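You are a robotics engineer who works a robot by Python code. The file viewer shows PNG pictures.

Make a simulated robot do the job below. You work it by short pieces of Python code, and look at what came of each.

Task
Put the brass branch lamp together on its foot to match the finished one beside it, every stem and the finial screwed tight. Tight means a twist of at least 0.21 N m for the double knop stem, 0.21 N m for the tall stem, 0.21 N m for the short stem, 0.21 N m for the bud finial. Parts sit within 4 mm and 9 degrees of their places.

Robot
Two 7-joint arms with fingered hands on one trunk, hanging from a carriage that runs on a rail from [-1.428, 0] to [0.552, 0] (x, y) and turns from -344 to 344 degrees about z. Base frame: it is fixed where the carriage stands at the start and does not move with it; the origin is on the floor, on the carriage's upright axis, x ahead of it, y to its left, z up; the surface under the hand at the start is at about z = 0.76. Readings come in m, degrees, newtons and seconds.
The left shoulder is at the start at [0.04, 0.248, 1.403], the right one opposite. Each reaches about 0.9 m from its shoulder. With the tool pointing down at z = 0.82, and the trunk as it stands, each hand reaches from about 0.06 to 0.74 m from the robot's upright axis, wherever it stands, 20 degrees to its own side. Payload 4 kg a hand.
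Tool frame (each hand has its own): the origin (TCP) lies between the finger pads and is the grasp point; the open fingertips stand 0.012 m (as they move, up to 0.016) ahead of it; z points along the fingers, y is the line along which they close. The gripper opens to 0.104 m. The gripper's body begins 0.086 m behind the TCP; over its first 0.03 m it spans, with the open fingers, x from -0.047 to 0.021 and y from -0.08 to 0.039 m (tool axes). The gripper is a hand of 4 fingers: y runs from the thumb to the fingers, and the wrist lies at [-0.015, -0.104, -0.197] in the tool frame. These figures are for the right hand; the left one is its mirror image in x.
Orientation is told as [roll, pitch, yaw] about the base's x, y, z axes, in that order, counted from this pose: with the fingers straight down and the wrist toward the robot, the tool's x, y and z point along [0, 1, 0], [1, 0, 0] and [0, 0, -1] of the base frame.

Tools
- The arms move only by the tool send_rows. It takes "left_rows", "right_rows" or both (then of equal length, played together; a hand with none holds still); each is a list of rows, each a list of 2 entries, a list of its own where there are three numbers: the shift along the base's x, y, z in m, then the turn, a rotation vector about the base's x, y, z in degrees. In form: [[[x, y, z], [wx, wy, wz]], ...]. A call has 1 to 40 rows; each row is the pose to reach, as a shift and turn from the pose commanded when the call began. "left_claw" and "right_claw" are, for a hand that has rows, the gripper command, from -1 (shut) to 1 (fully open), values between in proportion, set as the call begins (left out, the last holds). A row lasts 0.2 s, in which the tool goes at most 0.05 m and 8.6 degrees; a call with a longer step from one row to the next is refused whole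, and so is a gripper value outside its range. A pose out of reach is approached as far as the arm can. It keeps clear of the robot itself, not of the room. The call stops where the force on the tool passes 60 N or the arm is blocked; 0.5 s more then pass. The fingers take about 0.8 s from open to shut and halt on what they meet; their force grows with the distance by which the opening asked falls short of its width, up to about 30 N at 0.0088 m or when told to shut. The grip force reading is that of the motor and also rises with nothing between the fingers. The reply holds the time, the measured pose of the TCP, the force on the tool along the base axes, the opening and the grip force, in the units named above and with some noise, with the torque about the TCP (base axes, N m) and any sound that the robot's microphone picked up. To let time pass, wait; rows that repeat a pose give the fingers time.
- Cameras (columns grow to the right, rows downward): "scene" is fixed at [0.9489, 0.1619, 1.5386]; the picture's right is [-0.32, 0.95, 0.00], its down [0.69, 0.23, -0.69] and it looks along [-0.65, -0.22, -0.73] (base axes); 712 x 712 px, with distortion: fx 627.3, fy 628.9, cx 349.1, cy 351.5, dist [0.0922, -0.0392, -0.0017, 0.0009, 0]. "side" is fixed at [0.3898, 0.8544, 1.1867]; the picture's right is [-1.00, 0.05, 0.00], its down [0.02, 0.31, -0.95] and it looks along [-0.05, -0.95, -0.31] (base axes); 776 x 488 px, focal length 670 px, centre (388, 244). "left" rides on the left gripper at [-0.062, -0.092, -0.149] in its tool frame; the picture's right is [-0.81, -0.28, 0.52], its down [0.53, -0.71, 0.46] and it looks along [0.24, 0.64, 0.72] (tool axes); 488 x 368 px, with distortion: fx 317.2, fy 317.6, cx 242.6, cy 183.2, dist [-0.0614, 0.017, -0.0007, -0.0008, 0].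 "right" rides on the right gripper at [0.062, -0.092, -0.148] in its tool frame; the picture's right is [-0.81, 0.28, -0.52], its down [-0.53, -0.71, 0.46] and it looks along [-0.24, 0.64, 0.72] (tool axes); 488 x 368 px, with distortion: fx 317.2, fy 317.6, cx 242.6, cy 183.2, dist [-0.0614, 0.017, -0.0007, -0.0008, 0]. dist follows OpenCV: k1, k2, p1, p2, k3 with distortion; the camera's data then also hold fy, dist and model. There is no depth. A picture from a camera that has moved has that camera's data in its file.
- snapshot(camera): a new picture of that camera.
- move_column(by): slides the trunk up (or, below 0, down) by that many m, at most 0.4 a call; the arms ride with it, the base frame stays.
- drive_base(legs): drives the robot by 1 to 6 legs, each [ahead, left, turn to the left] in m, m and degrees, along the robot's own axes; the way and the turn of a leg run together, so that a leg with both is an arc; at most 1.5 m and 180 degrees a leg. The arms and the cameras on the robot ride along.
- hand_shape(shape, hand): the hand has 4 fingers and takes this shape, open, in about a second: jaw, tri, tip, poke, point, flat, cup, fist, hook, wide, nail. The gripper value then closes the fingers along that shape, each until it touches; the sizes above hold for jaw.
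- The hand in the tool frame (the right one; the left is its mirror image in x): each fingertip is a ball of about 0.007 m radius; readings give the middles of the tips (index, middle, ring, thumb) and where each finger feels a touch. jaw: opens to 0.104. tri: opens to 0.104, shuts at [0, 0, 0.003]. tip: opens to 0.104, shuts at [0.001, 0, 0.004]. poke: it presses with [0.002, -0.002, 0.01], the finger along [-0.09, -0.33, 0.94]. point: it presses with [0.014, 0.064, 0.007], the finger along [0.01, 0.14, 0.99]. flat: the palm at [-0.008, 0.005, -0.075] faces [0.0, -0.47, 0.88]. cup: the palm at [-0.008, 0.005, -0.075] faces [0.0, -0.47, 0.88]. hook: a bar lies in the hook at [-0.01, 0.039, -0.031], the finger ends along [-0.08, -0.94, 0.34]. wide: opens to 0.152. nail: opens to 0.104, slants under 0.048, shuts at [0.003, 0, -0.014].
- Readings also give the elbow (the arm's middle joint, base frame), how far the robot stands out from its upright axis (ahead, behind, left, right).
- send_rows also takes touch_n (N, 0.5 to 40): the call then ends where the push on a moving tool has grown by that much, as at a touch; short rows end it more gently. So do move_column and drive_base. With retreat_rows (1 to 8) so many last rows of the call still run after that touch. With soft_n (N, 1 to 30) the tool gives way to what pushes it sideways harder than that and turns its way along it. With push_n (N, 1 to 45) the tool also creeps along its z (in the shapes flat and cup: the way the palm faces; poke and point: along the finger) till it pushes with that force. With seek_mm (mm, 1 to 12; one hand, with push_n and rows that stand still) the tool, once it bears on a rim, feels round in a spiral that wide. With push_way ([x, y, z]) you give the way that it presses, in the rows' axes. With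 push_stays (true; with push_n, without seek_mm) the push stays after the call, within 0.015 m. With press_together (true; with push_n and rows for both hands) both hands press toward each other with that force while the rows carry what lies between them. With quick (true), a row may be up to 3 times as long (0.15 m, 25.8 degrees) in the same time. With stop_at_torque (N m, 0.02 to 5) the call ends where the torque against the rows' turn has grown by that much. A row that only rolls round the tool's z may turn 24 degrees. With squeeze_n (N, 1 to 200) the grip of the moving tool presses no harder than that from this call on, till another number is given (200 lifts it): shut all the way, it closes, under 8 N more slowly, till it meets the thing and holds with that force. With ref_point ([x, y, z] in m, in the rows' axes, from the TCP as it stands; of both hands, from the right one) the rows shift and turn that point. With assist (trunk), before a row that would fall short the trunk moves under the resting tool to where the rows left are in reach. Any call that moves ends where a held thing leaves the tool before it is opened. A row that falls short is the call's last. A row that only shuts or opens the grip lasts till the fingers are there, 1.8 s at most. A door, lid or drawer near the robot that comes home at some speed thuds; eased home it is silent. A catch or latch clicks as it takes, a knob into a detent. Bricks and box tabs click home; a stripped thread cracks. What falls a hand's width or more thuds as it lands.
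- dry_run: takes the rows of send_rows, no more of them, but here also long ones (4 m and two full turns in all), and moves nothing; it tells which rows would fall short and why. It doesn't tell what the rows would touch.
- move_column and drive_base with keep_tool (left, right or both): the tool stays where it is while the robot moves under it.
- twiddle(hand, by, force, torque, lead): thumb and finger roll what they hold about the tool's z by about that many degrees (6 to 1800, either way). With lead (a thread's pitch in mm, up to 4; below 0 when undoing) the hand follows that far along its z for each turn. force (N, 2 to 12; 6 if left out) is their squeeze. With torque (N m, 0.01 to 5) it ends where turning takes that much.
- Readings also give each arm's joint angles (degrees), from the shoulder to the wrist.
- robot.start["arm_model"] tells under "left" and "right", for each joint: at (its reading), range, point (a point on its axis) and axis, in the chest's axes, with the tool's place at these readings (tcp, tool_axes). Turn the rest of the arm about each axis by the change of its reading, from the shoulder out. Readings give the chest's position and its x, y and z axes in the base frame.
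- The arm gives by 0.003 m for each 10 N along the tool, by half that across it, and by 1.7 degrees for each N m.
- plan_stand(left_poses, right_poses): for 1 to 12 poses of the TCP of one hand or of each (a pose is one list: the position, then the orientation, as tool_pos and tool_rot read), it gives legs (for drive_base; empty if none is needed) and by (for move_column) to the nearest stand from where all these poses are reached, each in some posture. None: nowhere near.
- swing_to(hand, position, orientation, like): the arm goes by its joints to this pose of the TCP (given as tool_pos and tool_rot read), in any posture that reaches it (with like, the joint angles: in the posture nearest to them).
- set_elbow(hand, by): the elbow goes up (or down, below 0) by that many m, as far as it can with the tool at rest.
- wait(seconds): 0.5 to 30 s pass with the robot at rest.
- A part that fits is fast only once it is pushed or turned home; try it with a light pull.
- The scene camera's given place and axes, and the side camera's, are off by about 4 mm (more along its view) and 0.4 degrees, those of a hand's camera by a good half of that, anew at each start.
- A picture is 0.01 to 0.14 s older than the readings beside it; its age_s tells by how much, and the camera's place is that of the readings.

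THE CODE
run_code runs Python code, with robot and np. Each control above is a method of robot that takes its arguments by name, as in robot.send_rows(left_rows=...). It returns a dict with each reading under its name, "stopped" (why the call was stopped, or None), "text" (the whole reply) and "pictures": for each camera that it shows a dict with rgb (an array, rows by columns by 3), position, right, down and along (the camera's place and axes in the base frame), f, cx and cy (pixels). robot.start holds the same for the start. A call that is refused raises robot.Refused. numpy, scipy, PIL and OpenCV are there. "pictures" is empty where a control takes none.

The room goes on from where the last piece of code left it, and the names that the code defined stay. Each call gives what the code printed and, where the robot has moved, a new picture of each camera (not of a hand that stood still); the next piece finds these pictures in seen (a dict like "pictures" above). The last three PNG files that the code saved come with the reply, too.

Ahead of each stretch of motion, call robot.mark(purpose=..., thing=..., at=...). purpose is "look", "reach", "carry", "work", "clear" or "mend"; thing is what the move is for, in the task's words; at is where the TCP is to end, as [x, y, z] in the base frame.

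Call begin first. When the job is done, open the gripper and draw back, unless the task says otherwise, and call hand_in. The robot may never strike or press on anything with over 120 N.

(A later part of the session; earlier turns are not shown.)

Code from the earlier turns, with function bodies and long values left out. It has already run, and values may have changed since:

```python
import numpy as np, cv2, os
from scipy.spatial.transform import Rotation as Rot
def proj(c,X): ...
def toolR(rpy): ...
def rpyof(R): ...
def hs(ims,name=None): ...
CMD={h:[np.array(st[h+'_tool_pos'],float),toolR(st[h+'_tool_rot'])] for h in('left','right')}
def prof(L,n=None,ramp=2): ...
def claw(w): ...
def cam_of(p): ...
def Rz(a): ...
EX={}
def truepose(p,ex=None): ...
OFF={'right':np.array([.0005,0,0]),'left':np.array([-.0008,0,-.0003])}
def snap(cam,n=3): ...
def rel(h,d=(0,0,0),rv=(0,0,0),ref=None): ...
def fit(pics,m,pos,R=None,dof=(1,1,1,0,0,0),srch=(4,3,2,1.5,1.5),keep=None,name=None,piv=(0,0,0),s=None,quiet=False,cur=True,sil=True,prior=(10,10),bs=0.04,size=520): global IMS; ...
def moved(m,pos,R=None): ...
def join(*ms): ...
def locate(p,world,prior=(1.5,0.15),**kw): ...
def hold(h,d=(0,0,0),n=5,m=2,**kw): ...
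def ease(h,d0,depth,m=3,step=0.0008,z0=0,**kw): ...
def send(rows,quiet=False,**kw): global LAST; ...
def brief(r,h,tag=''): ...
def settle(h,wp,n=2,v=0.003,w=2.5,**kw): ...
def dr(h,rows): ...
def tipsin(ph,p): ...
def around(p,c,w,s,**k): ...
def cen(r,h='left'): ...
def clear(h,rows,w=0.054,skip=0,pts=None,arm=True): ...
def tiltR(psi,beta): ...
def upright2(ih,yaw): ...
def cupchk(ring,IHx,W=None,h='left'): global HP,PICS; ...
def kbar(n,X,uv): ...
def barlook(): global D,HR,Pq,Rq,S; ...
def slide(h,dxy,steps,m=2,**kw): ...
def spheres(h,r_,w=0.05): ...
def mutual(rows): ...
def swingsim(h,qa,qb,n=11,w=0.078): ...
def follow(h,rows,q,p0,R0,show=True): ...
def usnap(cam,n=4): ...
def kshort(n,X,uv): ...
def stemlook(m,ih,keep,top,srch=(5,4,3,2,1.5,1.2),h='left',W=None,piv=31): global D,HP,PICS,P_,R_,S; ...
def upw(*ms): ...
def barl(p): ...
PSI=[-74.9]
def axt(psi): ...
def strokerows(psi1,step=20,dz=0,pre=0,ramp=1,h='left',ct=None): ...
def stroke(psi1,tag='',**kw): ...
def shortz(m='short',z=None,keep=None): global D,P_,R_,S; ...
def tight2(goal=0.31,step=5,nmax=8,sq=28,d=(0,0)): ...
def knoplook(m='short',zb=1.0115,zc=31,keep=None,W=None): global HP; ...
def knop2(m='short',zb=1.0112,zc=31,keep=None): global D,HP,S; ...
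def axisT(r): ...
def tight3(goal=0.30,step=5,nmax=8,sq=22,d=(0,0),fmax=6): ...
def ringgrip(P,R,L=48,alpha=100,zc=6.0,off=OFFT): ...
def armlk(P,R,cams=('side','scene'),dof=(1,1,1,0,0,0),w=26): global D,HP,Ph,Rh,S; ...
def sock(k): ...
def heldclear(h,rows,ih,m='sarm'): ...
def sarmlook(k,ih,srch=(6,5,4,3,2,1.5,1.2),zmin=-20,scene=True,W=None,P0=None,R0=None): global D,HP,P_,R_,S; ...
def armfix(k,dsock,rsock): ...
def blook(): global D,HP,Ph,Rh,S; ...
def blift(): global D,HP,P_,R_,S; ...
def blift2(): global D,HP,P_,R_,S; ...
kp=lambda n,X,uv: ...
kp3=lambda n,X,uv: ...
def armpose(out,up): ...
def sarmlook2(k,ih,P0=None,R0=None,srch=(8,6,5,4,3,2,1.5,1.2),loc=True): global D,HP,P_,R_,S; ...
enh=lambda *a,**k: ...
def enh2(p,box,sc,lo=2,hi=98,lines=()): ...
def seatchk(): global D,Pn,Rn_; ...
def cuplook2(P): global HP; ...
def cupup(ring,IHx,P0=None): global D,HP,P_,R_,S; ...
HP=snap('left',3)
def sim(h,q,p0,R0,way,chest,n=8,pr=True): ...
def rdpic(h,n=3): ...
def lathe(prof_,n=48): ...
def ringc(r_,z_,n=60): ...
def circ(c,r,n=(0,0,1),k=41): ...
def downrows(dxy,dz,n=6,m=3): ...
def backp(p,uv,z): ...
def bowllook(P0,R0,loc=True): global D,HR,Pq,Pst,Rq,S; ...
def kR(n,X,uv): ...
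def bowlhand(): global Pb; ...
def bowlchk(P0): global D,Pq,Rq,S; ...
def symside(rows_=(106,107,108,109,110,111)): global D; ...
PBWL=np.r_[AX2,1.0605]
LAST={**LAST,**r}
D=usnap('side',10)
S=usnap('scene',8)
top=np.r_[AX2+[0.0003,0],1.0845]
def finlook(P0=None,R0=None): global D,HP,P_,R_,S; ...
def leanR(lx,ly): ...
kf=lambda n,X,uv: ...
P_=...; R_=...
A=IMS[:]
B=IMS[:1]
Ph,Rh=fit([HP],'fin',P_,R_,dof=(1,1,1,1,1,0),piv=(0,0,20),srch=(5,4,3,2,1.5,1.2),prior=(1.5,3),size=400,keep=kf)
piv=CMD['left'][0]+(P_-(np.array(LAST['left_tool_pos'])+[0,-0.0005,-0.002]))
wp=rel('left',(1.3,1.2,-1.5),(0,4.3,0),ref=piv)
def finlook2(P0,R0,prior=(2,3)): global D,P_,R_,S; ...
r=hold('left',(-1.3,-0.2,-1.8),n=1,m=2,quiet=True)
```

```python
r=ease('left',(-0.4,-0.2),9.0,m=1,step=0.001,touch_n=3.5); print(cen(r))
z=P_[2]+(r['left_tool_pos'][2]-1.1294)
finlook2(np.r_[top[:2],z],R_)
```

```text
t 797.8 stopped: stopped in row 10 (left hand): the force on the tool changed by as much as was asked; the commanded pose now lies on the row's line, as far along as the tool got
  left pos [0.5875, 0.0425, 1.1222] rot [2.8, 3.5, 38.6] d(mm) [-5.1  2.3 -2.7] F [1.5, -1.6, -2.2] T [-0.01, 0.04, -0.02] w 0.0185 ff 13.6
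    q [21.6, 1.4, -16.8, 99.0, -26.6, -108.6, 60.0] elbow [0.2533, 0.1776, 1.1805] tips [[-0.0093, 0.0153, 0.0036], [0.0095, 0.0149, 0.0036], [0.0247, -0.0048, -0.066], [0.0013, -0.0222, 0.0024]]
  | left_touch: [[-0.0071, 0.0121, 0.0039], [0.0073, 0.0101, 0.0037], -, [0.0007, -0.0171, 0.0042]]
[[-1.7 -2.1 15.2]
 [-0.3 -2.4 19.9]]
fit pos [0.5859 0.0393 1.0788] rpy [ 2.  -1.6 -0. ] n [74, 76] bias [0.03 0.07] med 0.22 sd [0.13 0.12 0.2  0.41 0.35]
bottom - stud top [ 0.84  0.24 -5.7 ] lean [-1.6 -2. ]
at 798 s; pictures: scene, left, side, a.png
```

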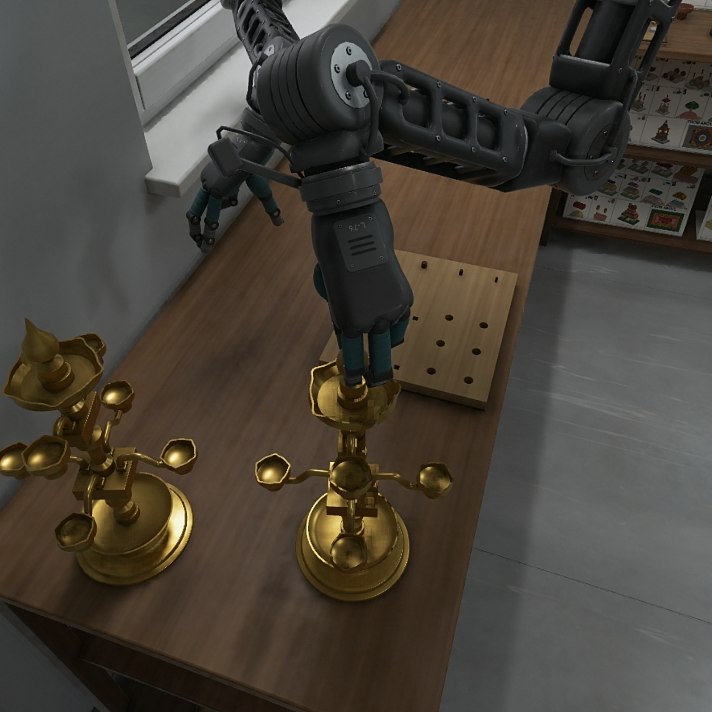

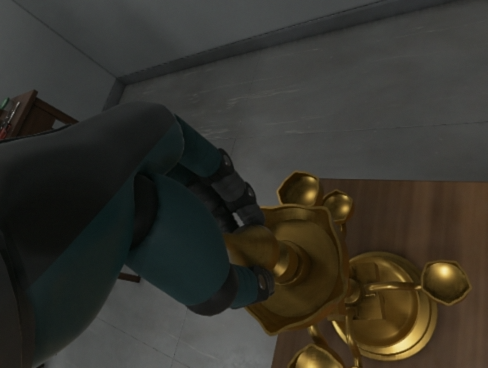

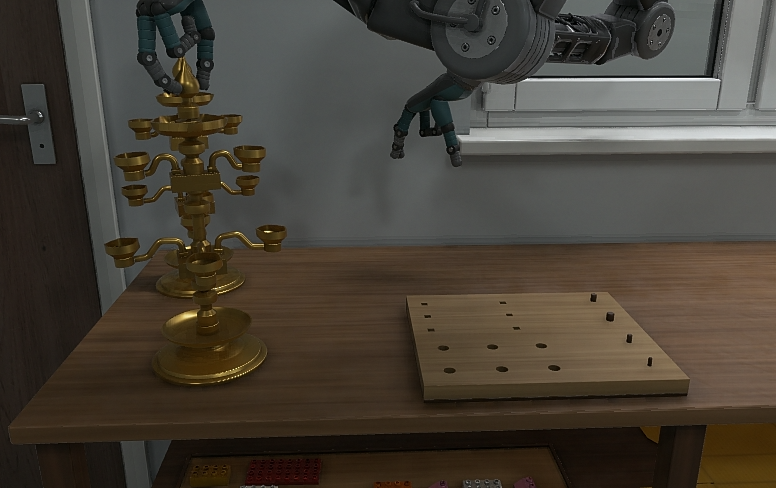

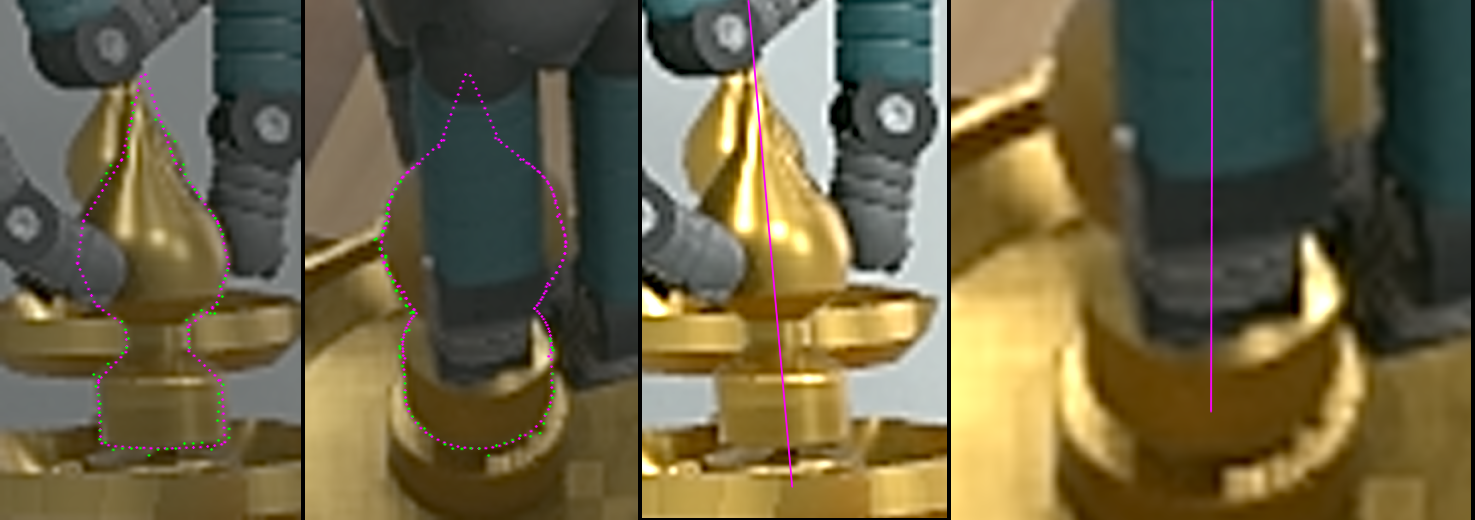

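```python
CT2=np.array([-0.0012,-0.0022,0.004]); PSI[0]=rpyof(CMD['left'][1])[2]; print(PSI,CMD['left'][0],axt(PSI[0]),(CMD['left'][0]+CMD['left'][1]@CT2).round(4))
rows=strokerows(-205,step=13,dz=-0.7,pre=0); print((rows[:4]*[1000,1000,1000,1,1,1]).round(1)); dr('left',rows); o=clear('left',rows,w=0.022)
q,E=follow('left',rows[1::3],np.array(LAST['left_joint angles']),*CMD['left'])
mutual({'left':rows,'right':np.zeros_like(rows)})
```

```text
[np.float64(38.092282985982145)] [0.5926 0.0402 1.1249] [0.5917 0.0377] [0.5913 0.0378 1.121 ]
[[  0.5  -0.4  -0.    0.    0.   -6.4]
 [  0.8  -0.9  -0.1   0.    0.  -19.2]
 [  0.9  -1.6  -0.1   0.    0.  -32. ]
 [  0.9  -2.3  -0.1   0.    0.  -44.8]]
20 every row is in reach
lamp [25 25 25 25 25 24 24 24 24 24 24 25 25 25 24 24 24 24 25 25] 
  by [19 19 19 19 19 19 19 19 19 19 19 19 19  0  0  0  0  0  0  0] 
 ref 193.0 wall 361.0 q [  70.   26.  -79.   61.   90. -112. -152.]
[  20.    6.  -17.  104.  -16. -101.   46.] [0.252 0.21  1.175] 0.0
[ 17.  16. -15. 108.  10. -89.  16.] [0.254 0.267 1.179] 0.0
[ 20.  22. -12. 102.  38. -85. -21.] [0.275 0.293 1.195] 0.0
[ 29.  23. -14.  89.  58. -94. -59.] [0.314 0.285 1.22 ] 0.0
[  41.   21.  -22.   73.   66. -109.  -93.] [0.357 0.26  1.256] 0.0
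[  58.   26.  -54.   61.   84. -112. -125.] [0.405 0.26  1.328] 0.0
[  72.   26.  -80.   59.   92. -112. -153.] [0.426 0.245 1.379] 0.0
hands apart [284 286 276 269 268 273 284 299 318 321 310 301 294 291 291 291 291 295 296 298]
at 798 s; pictures: scene, side
```

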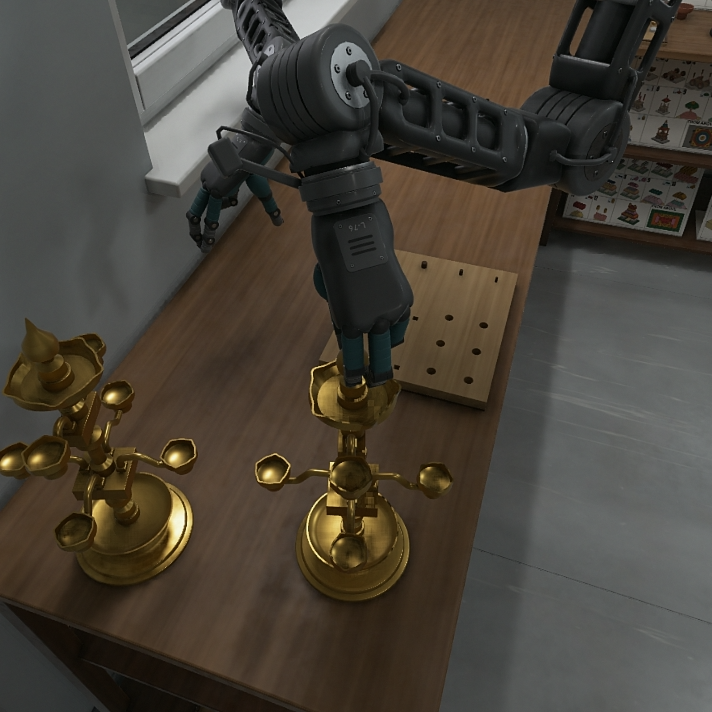

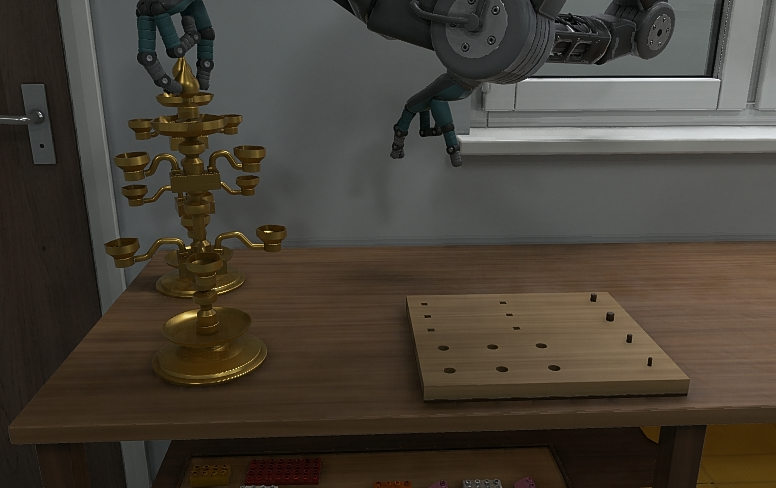

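```python
robot.mark(purpose='work',thing='bud finial (screw it on)',at=[0.586,0.04,1.121])
r=stroke(-190,'turn',step=13,dz=-0.6,push_n=2,push_way=[0,0,-1],stop_at_torque=0.14); print(cen(r),r['left_tool_rot'],r['left_joint angles'])
def fingap(z=None,show_=True):
    global D,S,P_,R_
    D=usnap('side',10); S=usnap('scene',3)
    P_,R_=fit([D],'fin',np.r_[top[:2]+[0.0004,0],P_[2] if z is None else z],np.eye(3),dof=(1,0,1,0,0,0),piv=(0,0,5),srch=(3,2,1.5,1.2),prior=(2,1.5),size=420,keep=lambda n,X,uv:(X[:,2]<24)&(X[:,2]>3),quiet=True)
    print('finial bottom',P_.round(4))
    if show_: hs(IMS+[enh2(D,(160,70,220,135),7),enh(S,top+[0,0,.008],50,4.5)],'a.png')
fingap(1.078)
```

```text
turn t 802.1 pos [0.5829, 0.0399, 1.1214] yaw 170.5 F [-1.1, -2.4, -0.9] T [-0.01, -0.01, 0.01] w 0.0197 ff 13.9  []
     psi -190.0 cmd z 1.1241 touch [[-0.0065, 0.0112, 0.0042], [0.0069, 0.0122, 0.0043], None, [0.0009, -0.0169, 0.0033]]
[[ 1.2 -1.8 15.1]
 [-1.1 -2.6 19.7]] [3.2, 3.4, 170.5] [59.8, 25.2, -57.7, 60.7, 81.1, -116.3, -139.9]
finial bottom [0.5855 0.0391 1.0794]
at 802 s; pictures: scene, left, side, a.png
```

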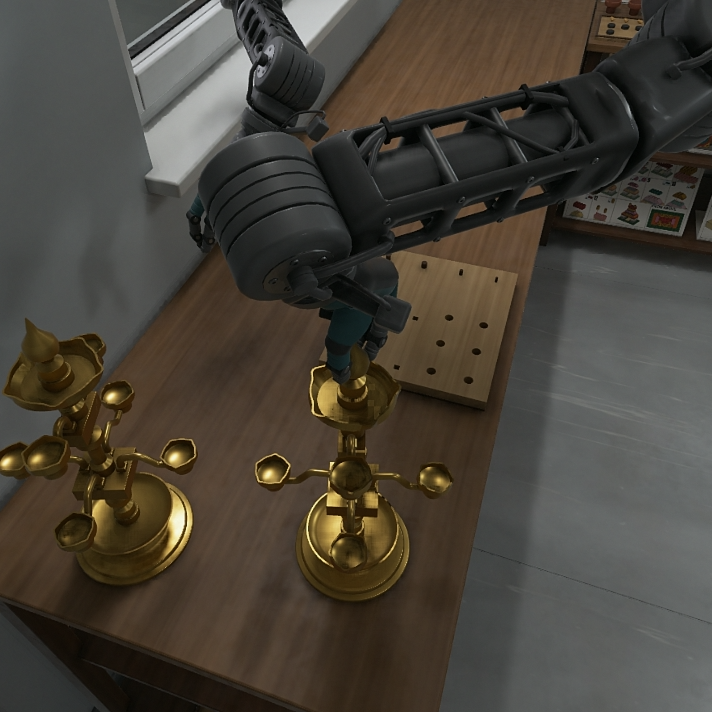

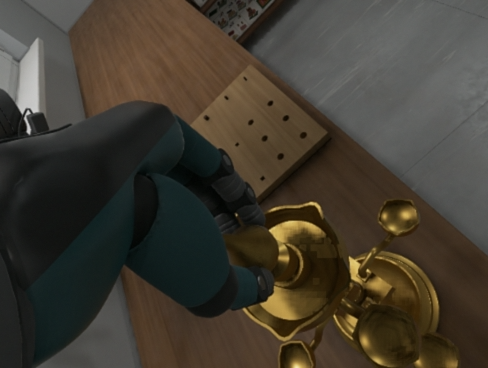

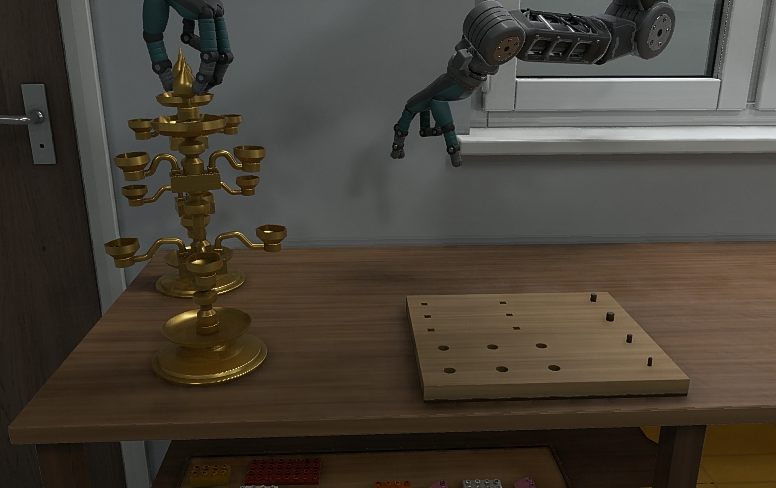

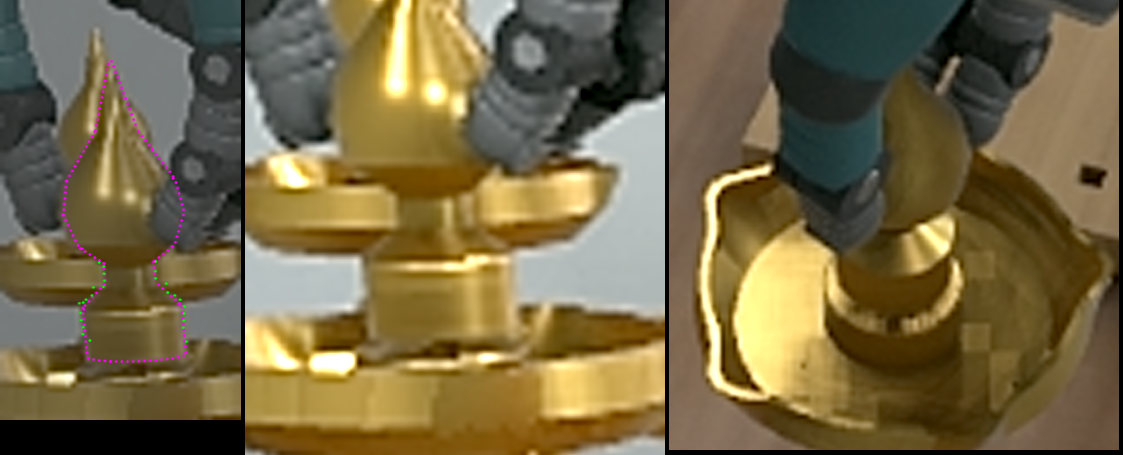

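```python
def levelback(psi1,step=22,dz=0,tilt=(-0.6,0.2)):
    R0=CMD['left'][1]; RL=toolR((tilt[0],tilt[1],PSI[0])); dv=Rot.from_matrix(RL@R0.T).as_rotvec()
    ang=psi1-PSI[0]; s_=np.r_[0,0.012,0.04,0.04+0.96*prof(abs(ang)*0.96/step,ramp=1)]; lv=np.r_[0,0.5,1,np.ones(len(s_)-3)]; rows=np.zeros((len(s_),6))
    for i,(t,l) in enumerate(zip(s_,lv)):
        Rr=Rz(ang*t)@Rot.from_rotvec(dv*l).as_matrix(); v=np.degrees(Rot.from_matrix(Rr).as_rotvec())
        if v[2]*ang<0 and abs(ang*t)>90: v=v*(1-360/np.linalg.norm(v))
        rows[i,:2]=axt(PSI[0]+ang*t)-(Rr@R0@CT2)[:2]-CMD['left'][0][:2]; rows[i,2]=dz*t/1000; rows[i,3:]=v
    rows[0]=0
    return rows
CT2=np.array([-0.0005,-0.002,0.004])
rows=levelback(40,dz=-1.0); print((rows*[1000,1000,1000,1,1,1]).round(1)); t=dr('left',rows)
```

```text
[[  0.    0.    0.    0.    0.    0. ]
 [  0.4   0.3  -0.    1.6   1.5   2.8]
 [  0.5  -0.2  -0.    3.1   3.2   9.3]
 [  0.6  -0.9  -0.1   2.8   3.5  19.3]
 [  0.9  -2.1  -0.2   2.2   4.   39.4]
 [  1.4  -3.   -0.3   1.5   4.4  59.4]
 [  1.8  -3.4  -0.3   0.7   4.8  79.5]
 [  2.3  -3.6  -0.4  -0.1   5.1  99.6]
 [  2.8  -3.5  -0.5  -1.1   5.3 119.6]
 [  3.4  -2.8  -0.6  -2.1   5.4 139.7]
 [  3.9  -1.9  -0.7  -3.3   5.4 159.7]
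 [  4.1  -1.   -0.8  -4.6   5.2 179.8]
 [  4.3   0.   -0.9  -6.2   4.9 199.8]
 [  4.2   0.9  -1.   -8.    4.3 219.8]
 [  4.1   1.2  -1.   -9.    3.9 229.8]]
15 every row is in reach
at 802 s; pictures: scene, side
```

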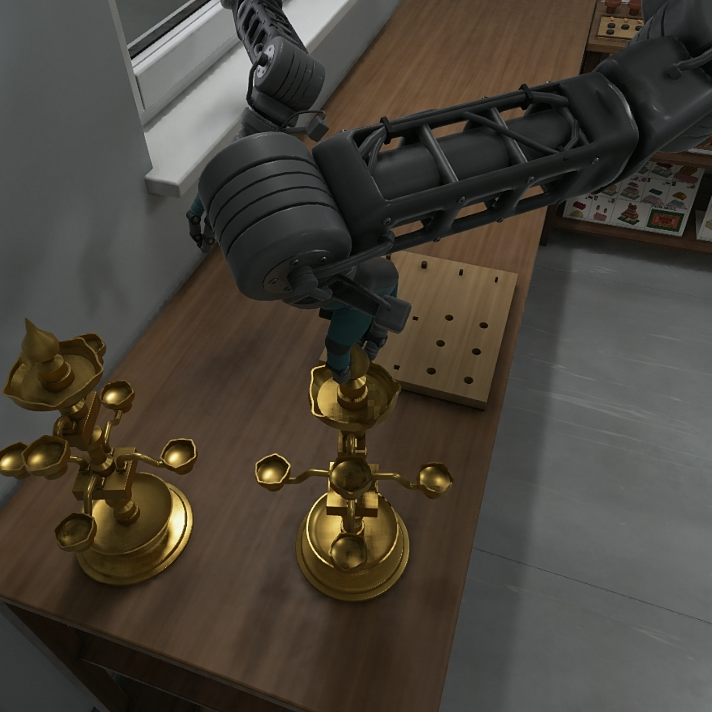

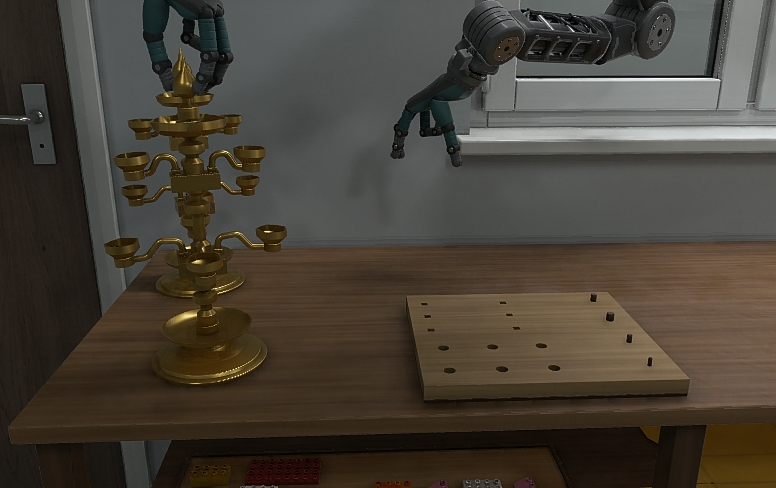

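```python
r=send({'left':rows},quiet=True,left_claw=claw(0.044)); PSI[0]=rpyof(CMD['left'][1])[2]; brief(r,'left','back'); print(PSI,r['left_tool_rot'],r['left_joint angles'],CMD['left'][0])
def budlook(zb):
    global HP,D,S
    HP=snap('left',3); EX[id(HP)]=np.r_[HP['tool'][0]+[-0.0008,-0.0008,-0.003]-(CMD['left'][0]+OFF['left']),0,0,0]
    Pk,Rk=fit([HP],'fin',np.r_[top[:2]+[0.0003,0],zb],np.eye(3),dof=(1,1,1,0,0,0),srch=(6,5,4,3,2,1.5),prior=(2,2),size=450,keep=lambda n,X,uv:(uv[:,0]>232)&((uv[:,1]<272)|(uv[:,0]>285)),quiet=True)
    tp,tR=truepose(HP); c=tR.T@(Pk+[0,0,.0355]-tp)*1000; c2=tR.T@(np.r_[top[:2]+[0.0003,0],zb+.0355]-tp)*1000; print('bud in tool: hand',c.round(1),'reading',c2.round(1)); D=usnap('side',4); S=usnap('scene',3)
    hs(IMS+[around(p,np.r_[top[:2],zb+.035],36,6.5,gain=1.5,lines=tipsin(HP,p)) for p in(D,S)],'b.png'); return c,c2,tR
fingap(1.078); c,c2,tR=budlook(P_[2]-0.0006)
```

```text
back t 806.6 pos [0.5902, 0.0433, 1.1198] yaw 40.4 F [-0.3, -0.6, 0.1] T [-0.02, 0.05, 0.01] w 0.0452 ff 0.0  []
[np.float64(39.99999999999998)] [-0.2, -0.1, 40.4] [40.3, 31.0, -52.2, 100.6, 12.6, -110.8, 98.2] [0.5929 0.0394 1.1231]
finial bottom [0.5854 0.0391 1.0793]
bud in tool: hand [-2.1 -4.9  2.1] reading [ 0.  -5.3  2.6]
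at 807 s; pictures: scene, left, side, a.png, b.png
```

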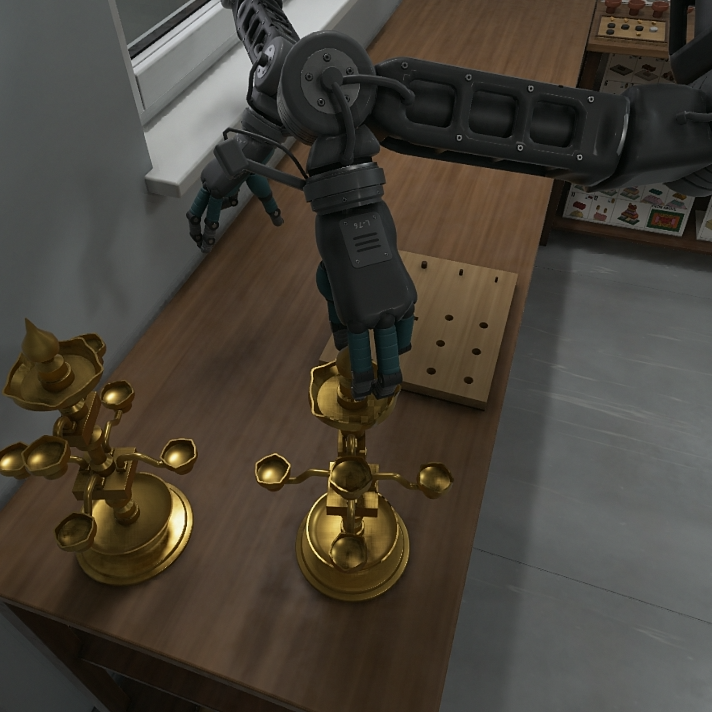

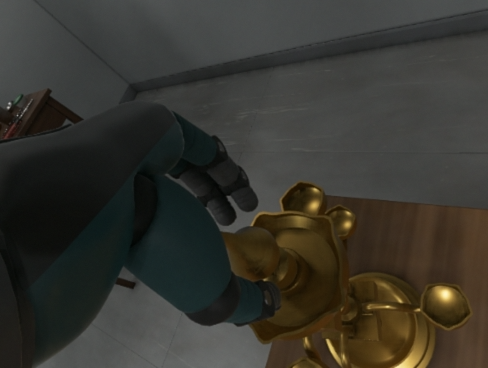

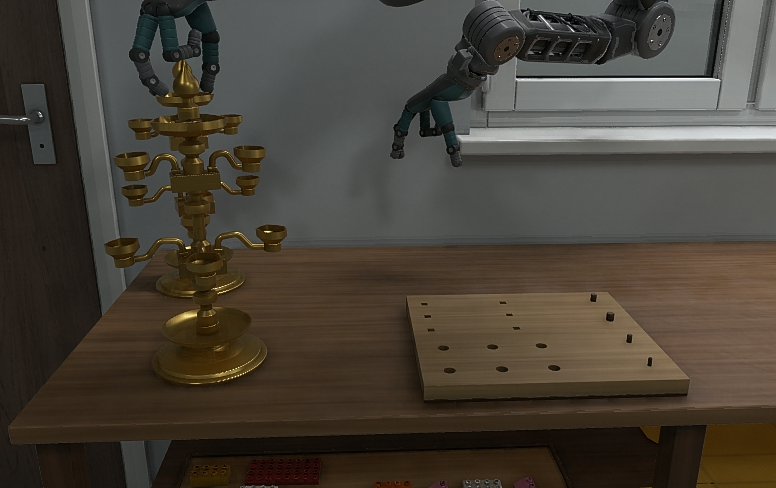

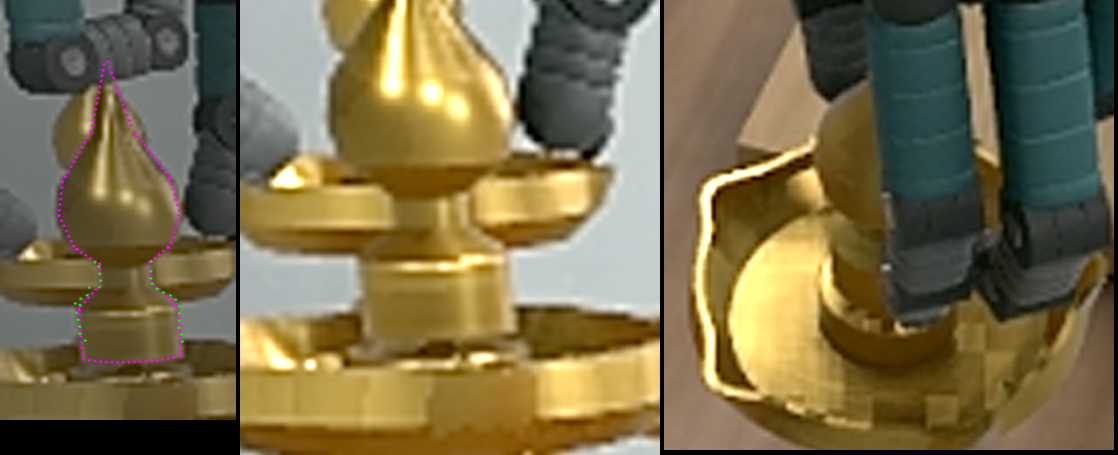

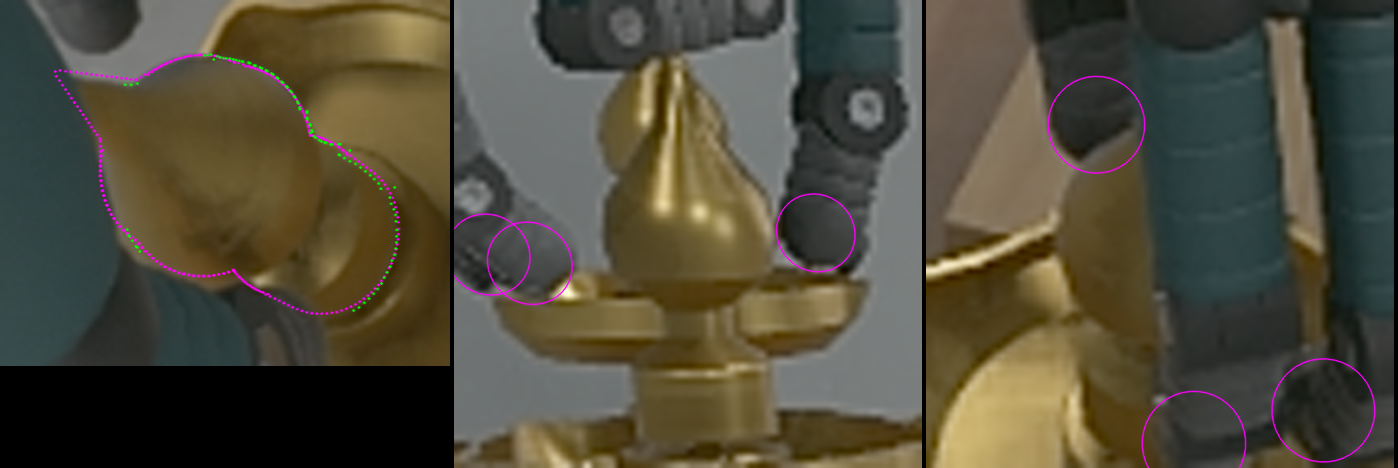

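```python
r=stroke(-200,'turn',step=17,pre=0,ramp=3,dz=-0.3,left_claw=-1,squeeze_n=13,stop_at_torque=0.14); print(cen(r),r['left_joint angles'])
fingap()
if not r['stopped'] and np.hypot(*r['left_force'][:2])<7:
    r=stroke(42,'back',step=22,pre=1,dz=0,left_claw=claw(0.044))
    r=stroke(-200,'turn',step=17,pre=0,ramp=3,dz=-0.6,left_claw=-1,squeeze_n=13,stop_at_torque=0.14); print(cen(r),r['left_joint angles'])
    fingap()
```

```text
turn t 810.7 pos [0.5853, 0.0415, 1.1189] yaw 160.1 F [-0.8, -3.8, 0.7] T [-0.03, -0.04, 0.01] w 0.0228 ff 13.1  []
     psi -200.0 cmd z 1.1228 touch [[-0.0059, 0.0123, 0.0027], [0.0073, 0.011, 0.0031], None, [0.0004, -0.017, 0.003]]
[[-0.6 -1.9 15.1]
 [ 0.8 -1.7 19.4]] [73.5, 23.3, -85.9, 53.6, 97.5, -111.5, -149.8]
finial bottom [0.5855 0.0391 1.0796]
back t 815.0 pos [0.5885, 0.0432, 1.1191] yaw 42.5 F [-0.4, 0.0, 0.0] T [-0.03, -0.02, 0.02] w 0.0453 ff 0.0  []
     psi 42.0 cmd z 1.1228 touch None
turn t 819.0 pos [0.5835, 0.0425, 1.1173] yaw 160.5 F [-0.2, -1.5, 0.8] T [-0.02, -0.04, 0.05] w 0.0218 ff 9.2  []
     psi -200.0 cmd z 1.1222 touch [[-0.0055, 0.0105, 0.0032], [0.007, 0.011, 0.0032], None, [0.0017, -0.0175, 0.0021]]
[[ 1.3 -2.7 14.8]
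 [-0.5 -3.2 20.2]] [75.1, 23.3, -89.3, 53.5, 100.3, -110.3, -149.6]
finial bottom [0.5854 0.0391 1.0795]
at 819 s; pictures: scene, left, side, a.png
```

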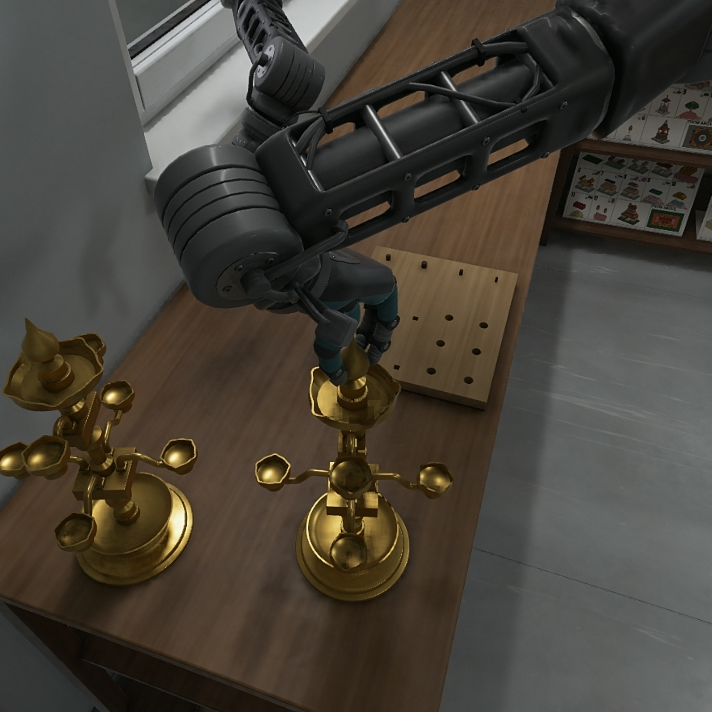

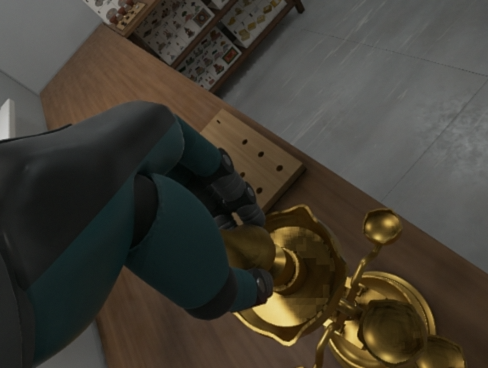

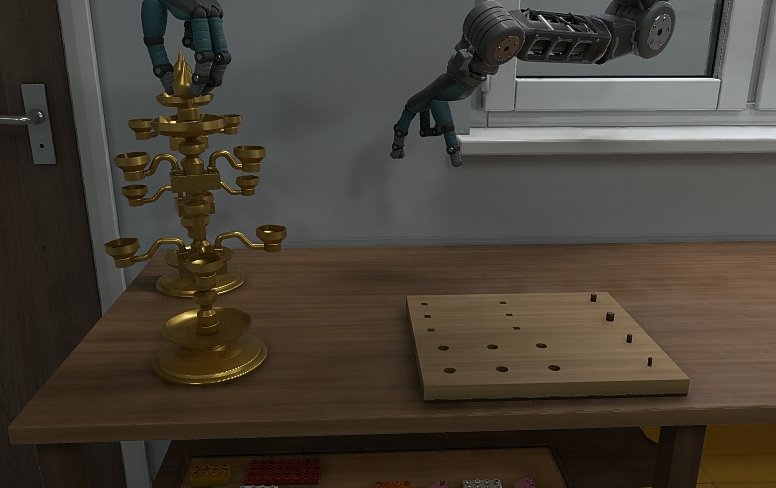

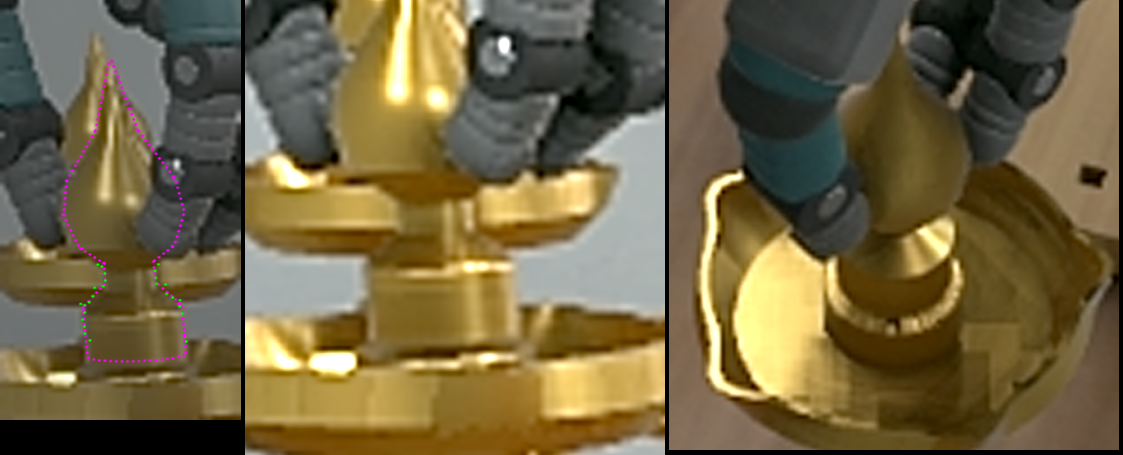

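```python
IM=[enh2(D,(170,85,210,130),8)]
for k in range(3):
    r=stroke(42,'back',step=22,pre=1,dz=0,left_claw=claw(0.044))
    r=stroke(-200,'turn',step=17 if k<1 else 15,pre=0,ramp=3,dz=-0.65,left_claw=-1,squeeze_n=14,stop_at_torque=0.13); print(cen(r),r['left_joint angles'])
    D=usnap('side',8); IM.append(enh2(D,(170,85,210,130),8))
    if r['stopped'] or np.hypot(*r['left_force'][:2])>7 or abs(r['left_torque'][2])>0.12: break
hs(IM,'a.png')
```

```text
back t 823.3 pos [0.5893, 0.0429, 1.1191] yaw 42.6 F [-0.2, 0.5, 0.3] T [-0.01, 0.04, 0.0] w 0.0445 ff 0.0  []
     psi 42.0 cmd z 1.1222 touch None
turn t 827.3 pos [0.5857, 0.0414, 1.1197] yaw 160.7 F [-1.9, -0.7, 2.3] T [-0.01, -0.03, 0.02] w 0.0225 ff 14.5  []
     psi -200.0 cmd z 1.1216 touch [[-0.0071, 0.0111, 0.0043], [0.0076, 0.0113, 0.0038], None, [-0.0002, -0.0174, 0.0029]]
[[ 0.4 -2.2 15.3]
 [ 1.5 -2.  19.7]] [76.2, 23.6, -91.3, 53.9, 102.3, -109.2, -149.8]
back t 831.5 pos [0.587, 0.042, 1.1186] yaw 42.8 F [-0.4, -0.3, 0.6] T [0.0, -0.02, -0.02] w 0.0445 ff 0.0  []
     psi 42.0 cmd z 1.1216 touch None
turn t 835.7 pos [0.5849, 0.0414, 1.1181] yaw 160.4 F [-2.1, -1.8, -0.2] T [0.02, -0.05, 0.03] w 0.02 ff 14.2  []
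     psi -200.0 cmd z 1.1209 touch [[-0.0059, 0.0112, 0.0039], [0.0075, 0.0111, 0.0026], None, [0.0001, -0.0179, 0.0034]]
[[ 0.7 -2.6 15.3]
 [ 0.9 -2.8 19.4]] [76.3, 23.7, -92.0, 54.1, 102.5, -108.8, -149.8]
back t 840.2 pos [0.5888, 0.0421, 1.1189] yaw 42.6 F [-0.4, 0.7, -0.5] T [0.05, -0.03, -0.02] w 0.0447 ff 0.0  []
     psi 42.0 cmd z 1.1209 touch None
turn t 844.7 pos [0.5824, 0.0418, 1.1176] yaw 160.5 F [-1.3, -3.5, -0.5] T [-0.02, 0.02, -0.01] w 0.0218 ff 13.8  []
     psi -200.0 cmd z 1.1202 touch [[-0.006, 0.0112, 0.0015], [0.007, 0.0104, 0.0034], None, [0.0013, -0.0179, 0.0011]]
[[-0.3 -2.8 15.1]
 [-0.6 -2.8 19.6]] [76.9, 23.4, -93.4, 53.8, 103.5, -108.4, -150.0]
at 845 s; pictures: scene, side, a.png
```

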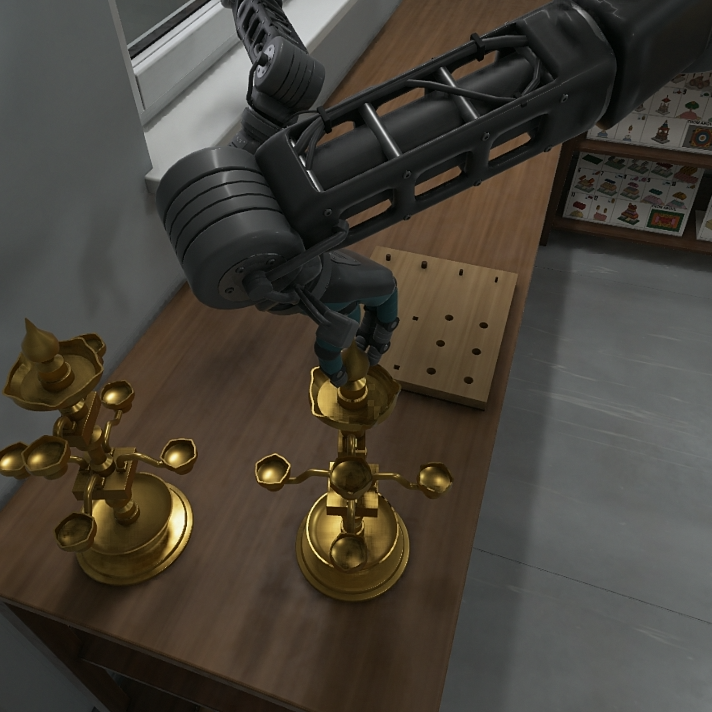

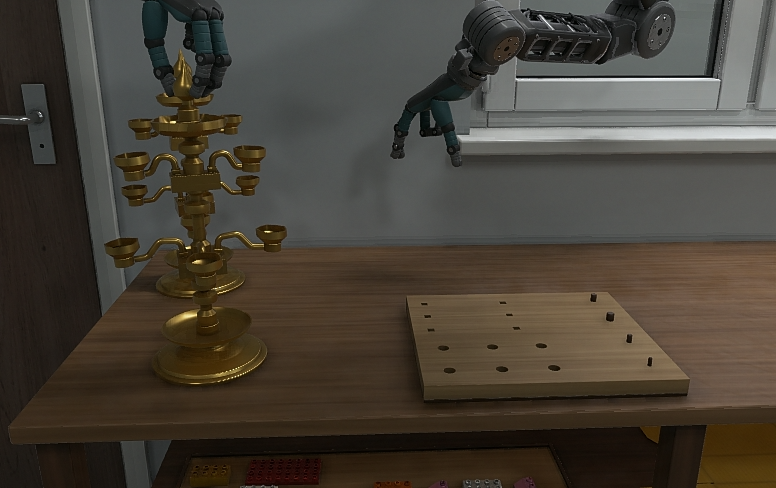

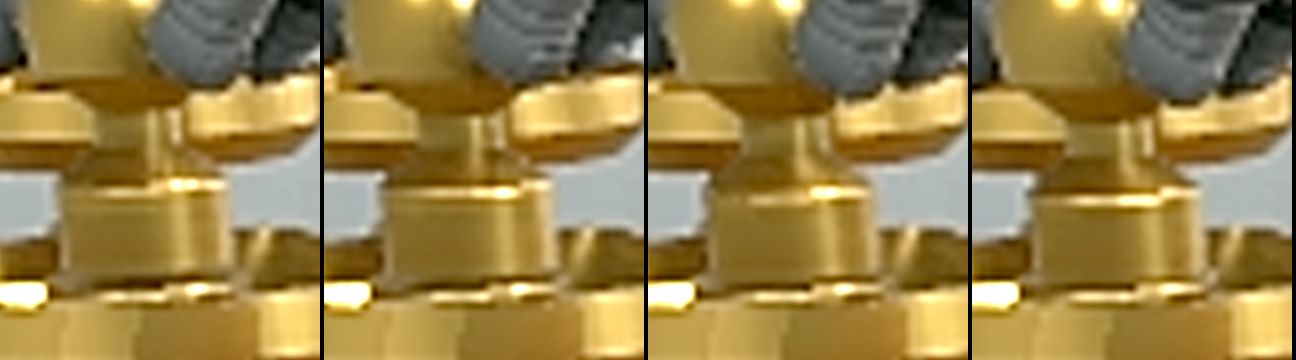

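```python
r=stroke(42,'back',step=22,pre=1,dz=0,left_claw=claw(0.044))
r=stroke(-200,'turn',step=12,pre=0,ramp=4,dz=-0.5,left_claw=-1,squeeze_n=17,stop_at_torque=0.14); print(cen(r),r['left_joint angles'],r['stopped'])
D=usnap('side',8); S=usnap('scene',4); hs([IM[-1],enh2(D,(170,85,210,130),8),enh(S,top+[0,0,.008],50,3.6)],'a.png')
```

```text
back t 849.0 pos [0.5885, 0.042, 1.1173] yaw 42.8 F [0.5, 0.5, -0.5] T [0.01, 0.0, -0.01] w 0.0457 ff 0.1  []
     psi 42.0 cmd z 1.1202 touch None
turn t 854.2 pos [0.5858, 0.0418, 1.1168] yaw 160.7 F [-2.3, 0.1, 3.0] T [0.0, -0.02, 0.08] w 0.0227 ff 17.0  []
     psi -200.0 cmd z 1.1198 touch [[-0.0059, 0.0124, 0.0029], [0.009, 0.011, 0.0042], None, [-0.0003, -0.0167, 0.0031]]
[[ 0.3 -1.5 15.2]
 [ 0.4 -2.3 19.9]] [77.2, 23.5, -93.4, 53.7, 103.9, -108.5, -149.8] None
at 854 s; pictures: scene, side, a.png
```

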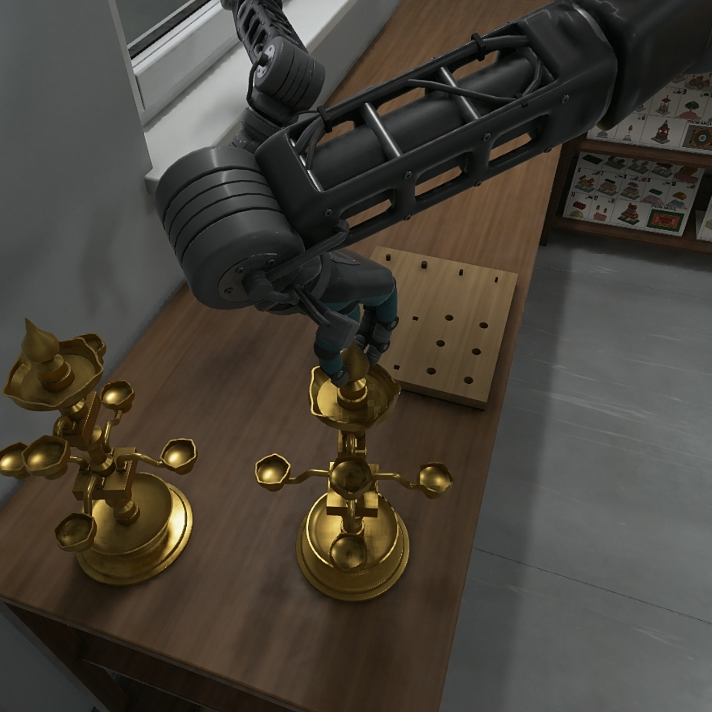

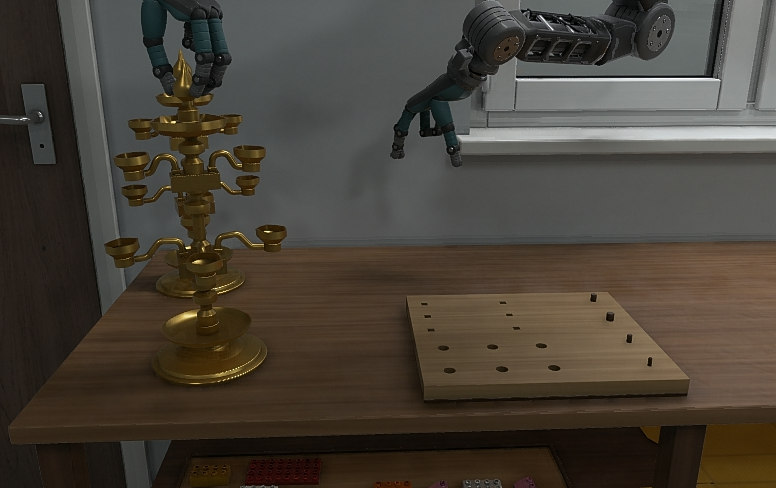

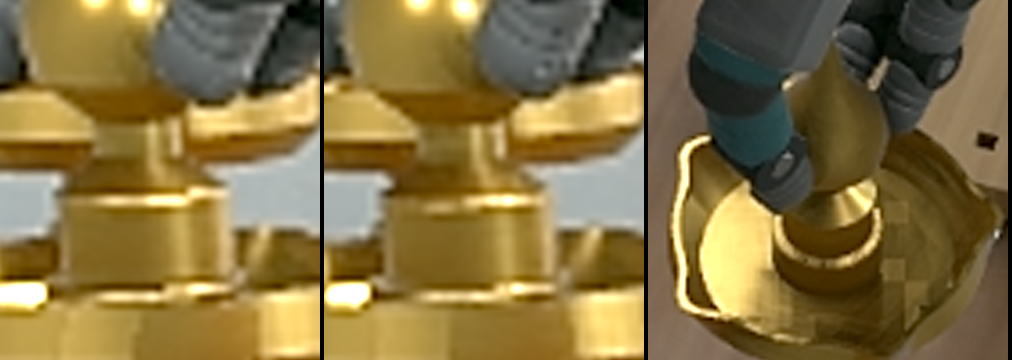

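```python
r=robot.wait(seconds=0.5); LAST={**LAST,**r}; print(r['left_torque'],r['left_mean force'])
r=stroke(5,'back',step=22,pre=1,dz=0,left_claw=claw(0.044)); print(r['left_tool_rot'],r['left_joint angles'])
c,c2,tR=budlook(1.0745)
```

```text
[-0.01, 0.03, 0.08] [-2.64, -0.24, 2.54]
back t 858.7 pos [0.5869, 0.0397, 1.1165] yaw 5.5 F [-0.4, 0.2, -0.2] T [0.0, 0.02, 0.0] w 0.0454 ff 0.2  []
     psi 5.0 cmd z 1.1198 touch None
[-0.2, 0.0, 5.5] [53.7, 48.6, -72.3, 109.8, 27.7, -82.9, 84.2]
bud in tool: hand [-1.8 -2.9  2.2] reading [ 0.3 -0.7  3.5]
at 859 s; pictures: scene, left, side, b.png
```

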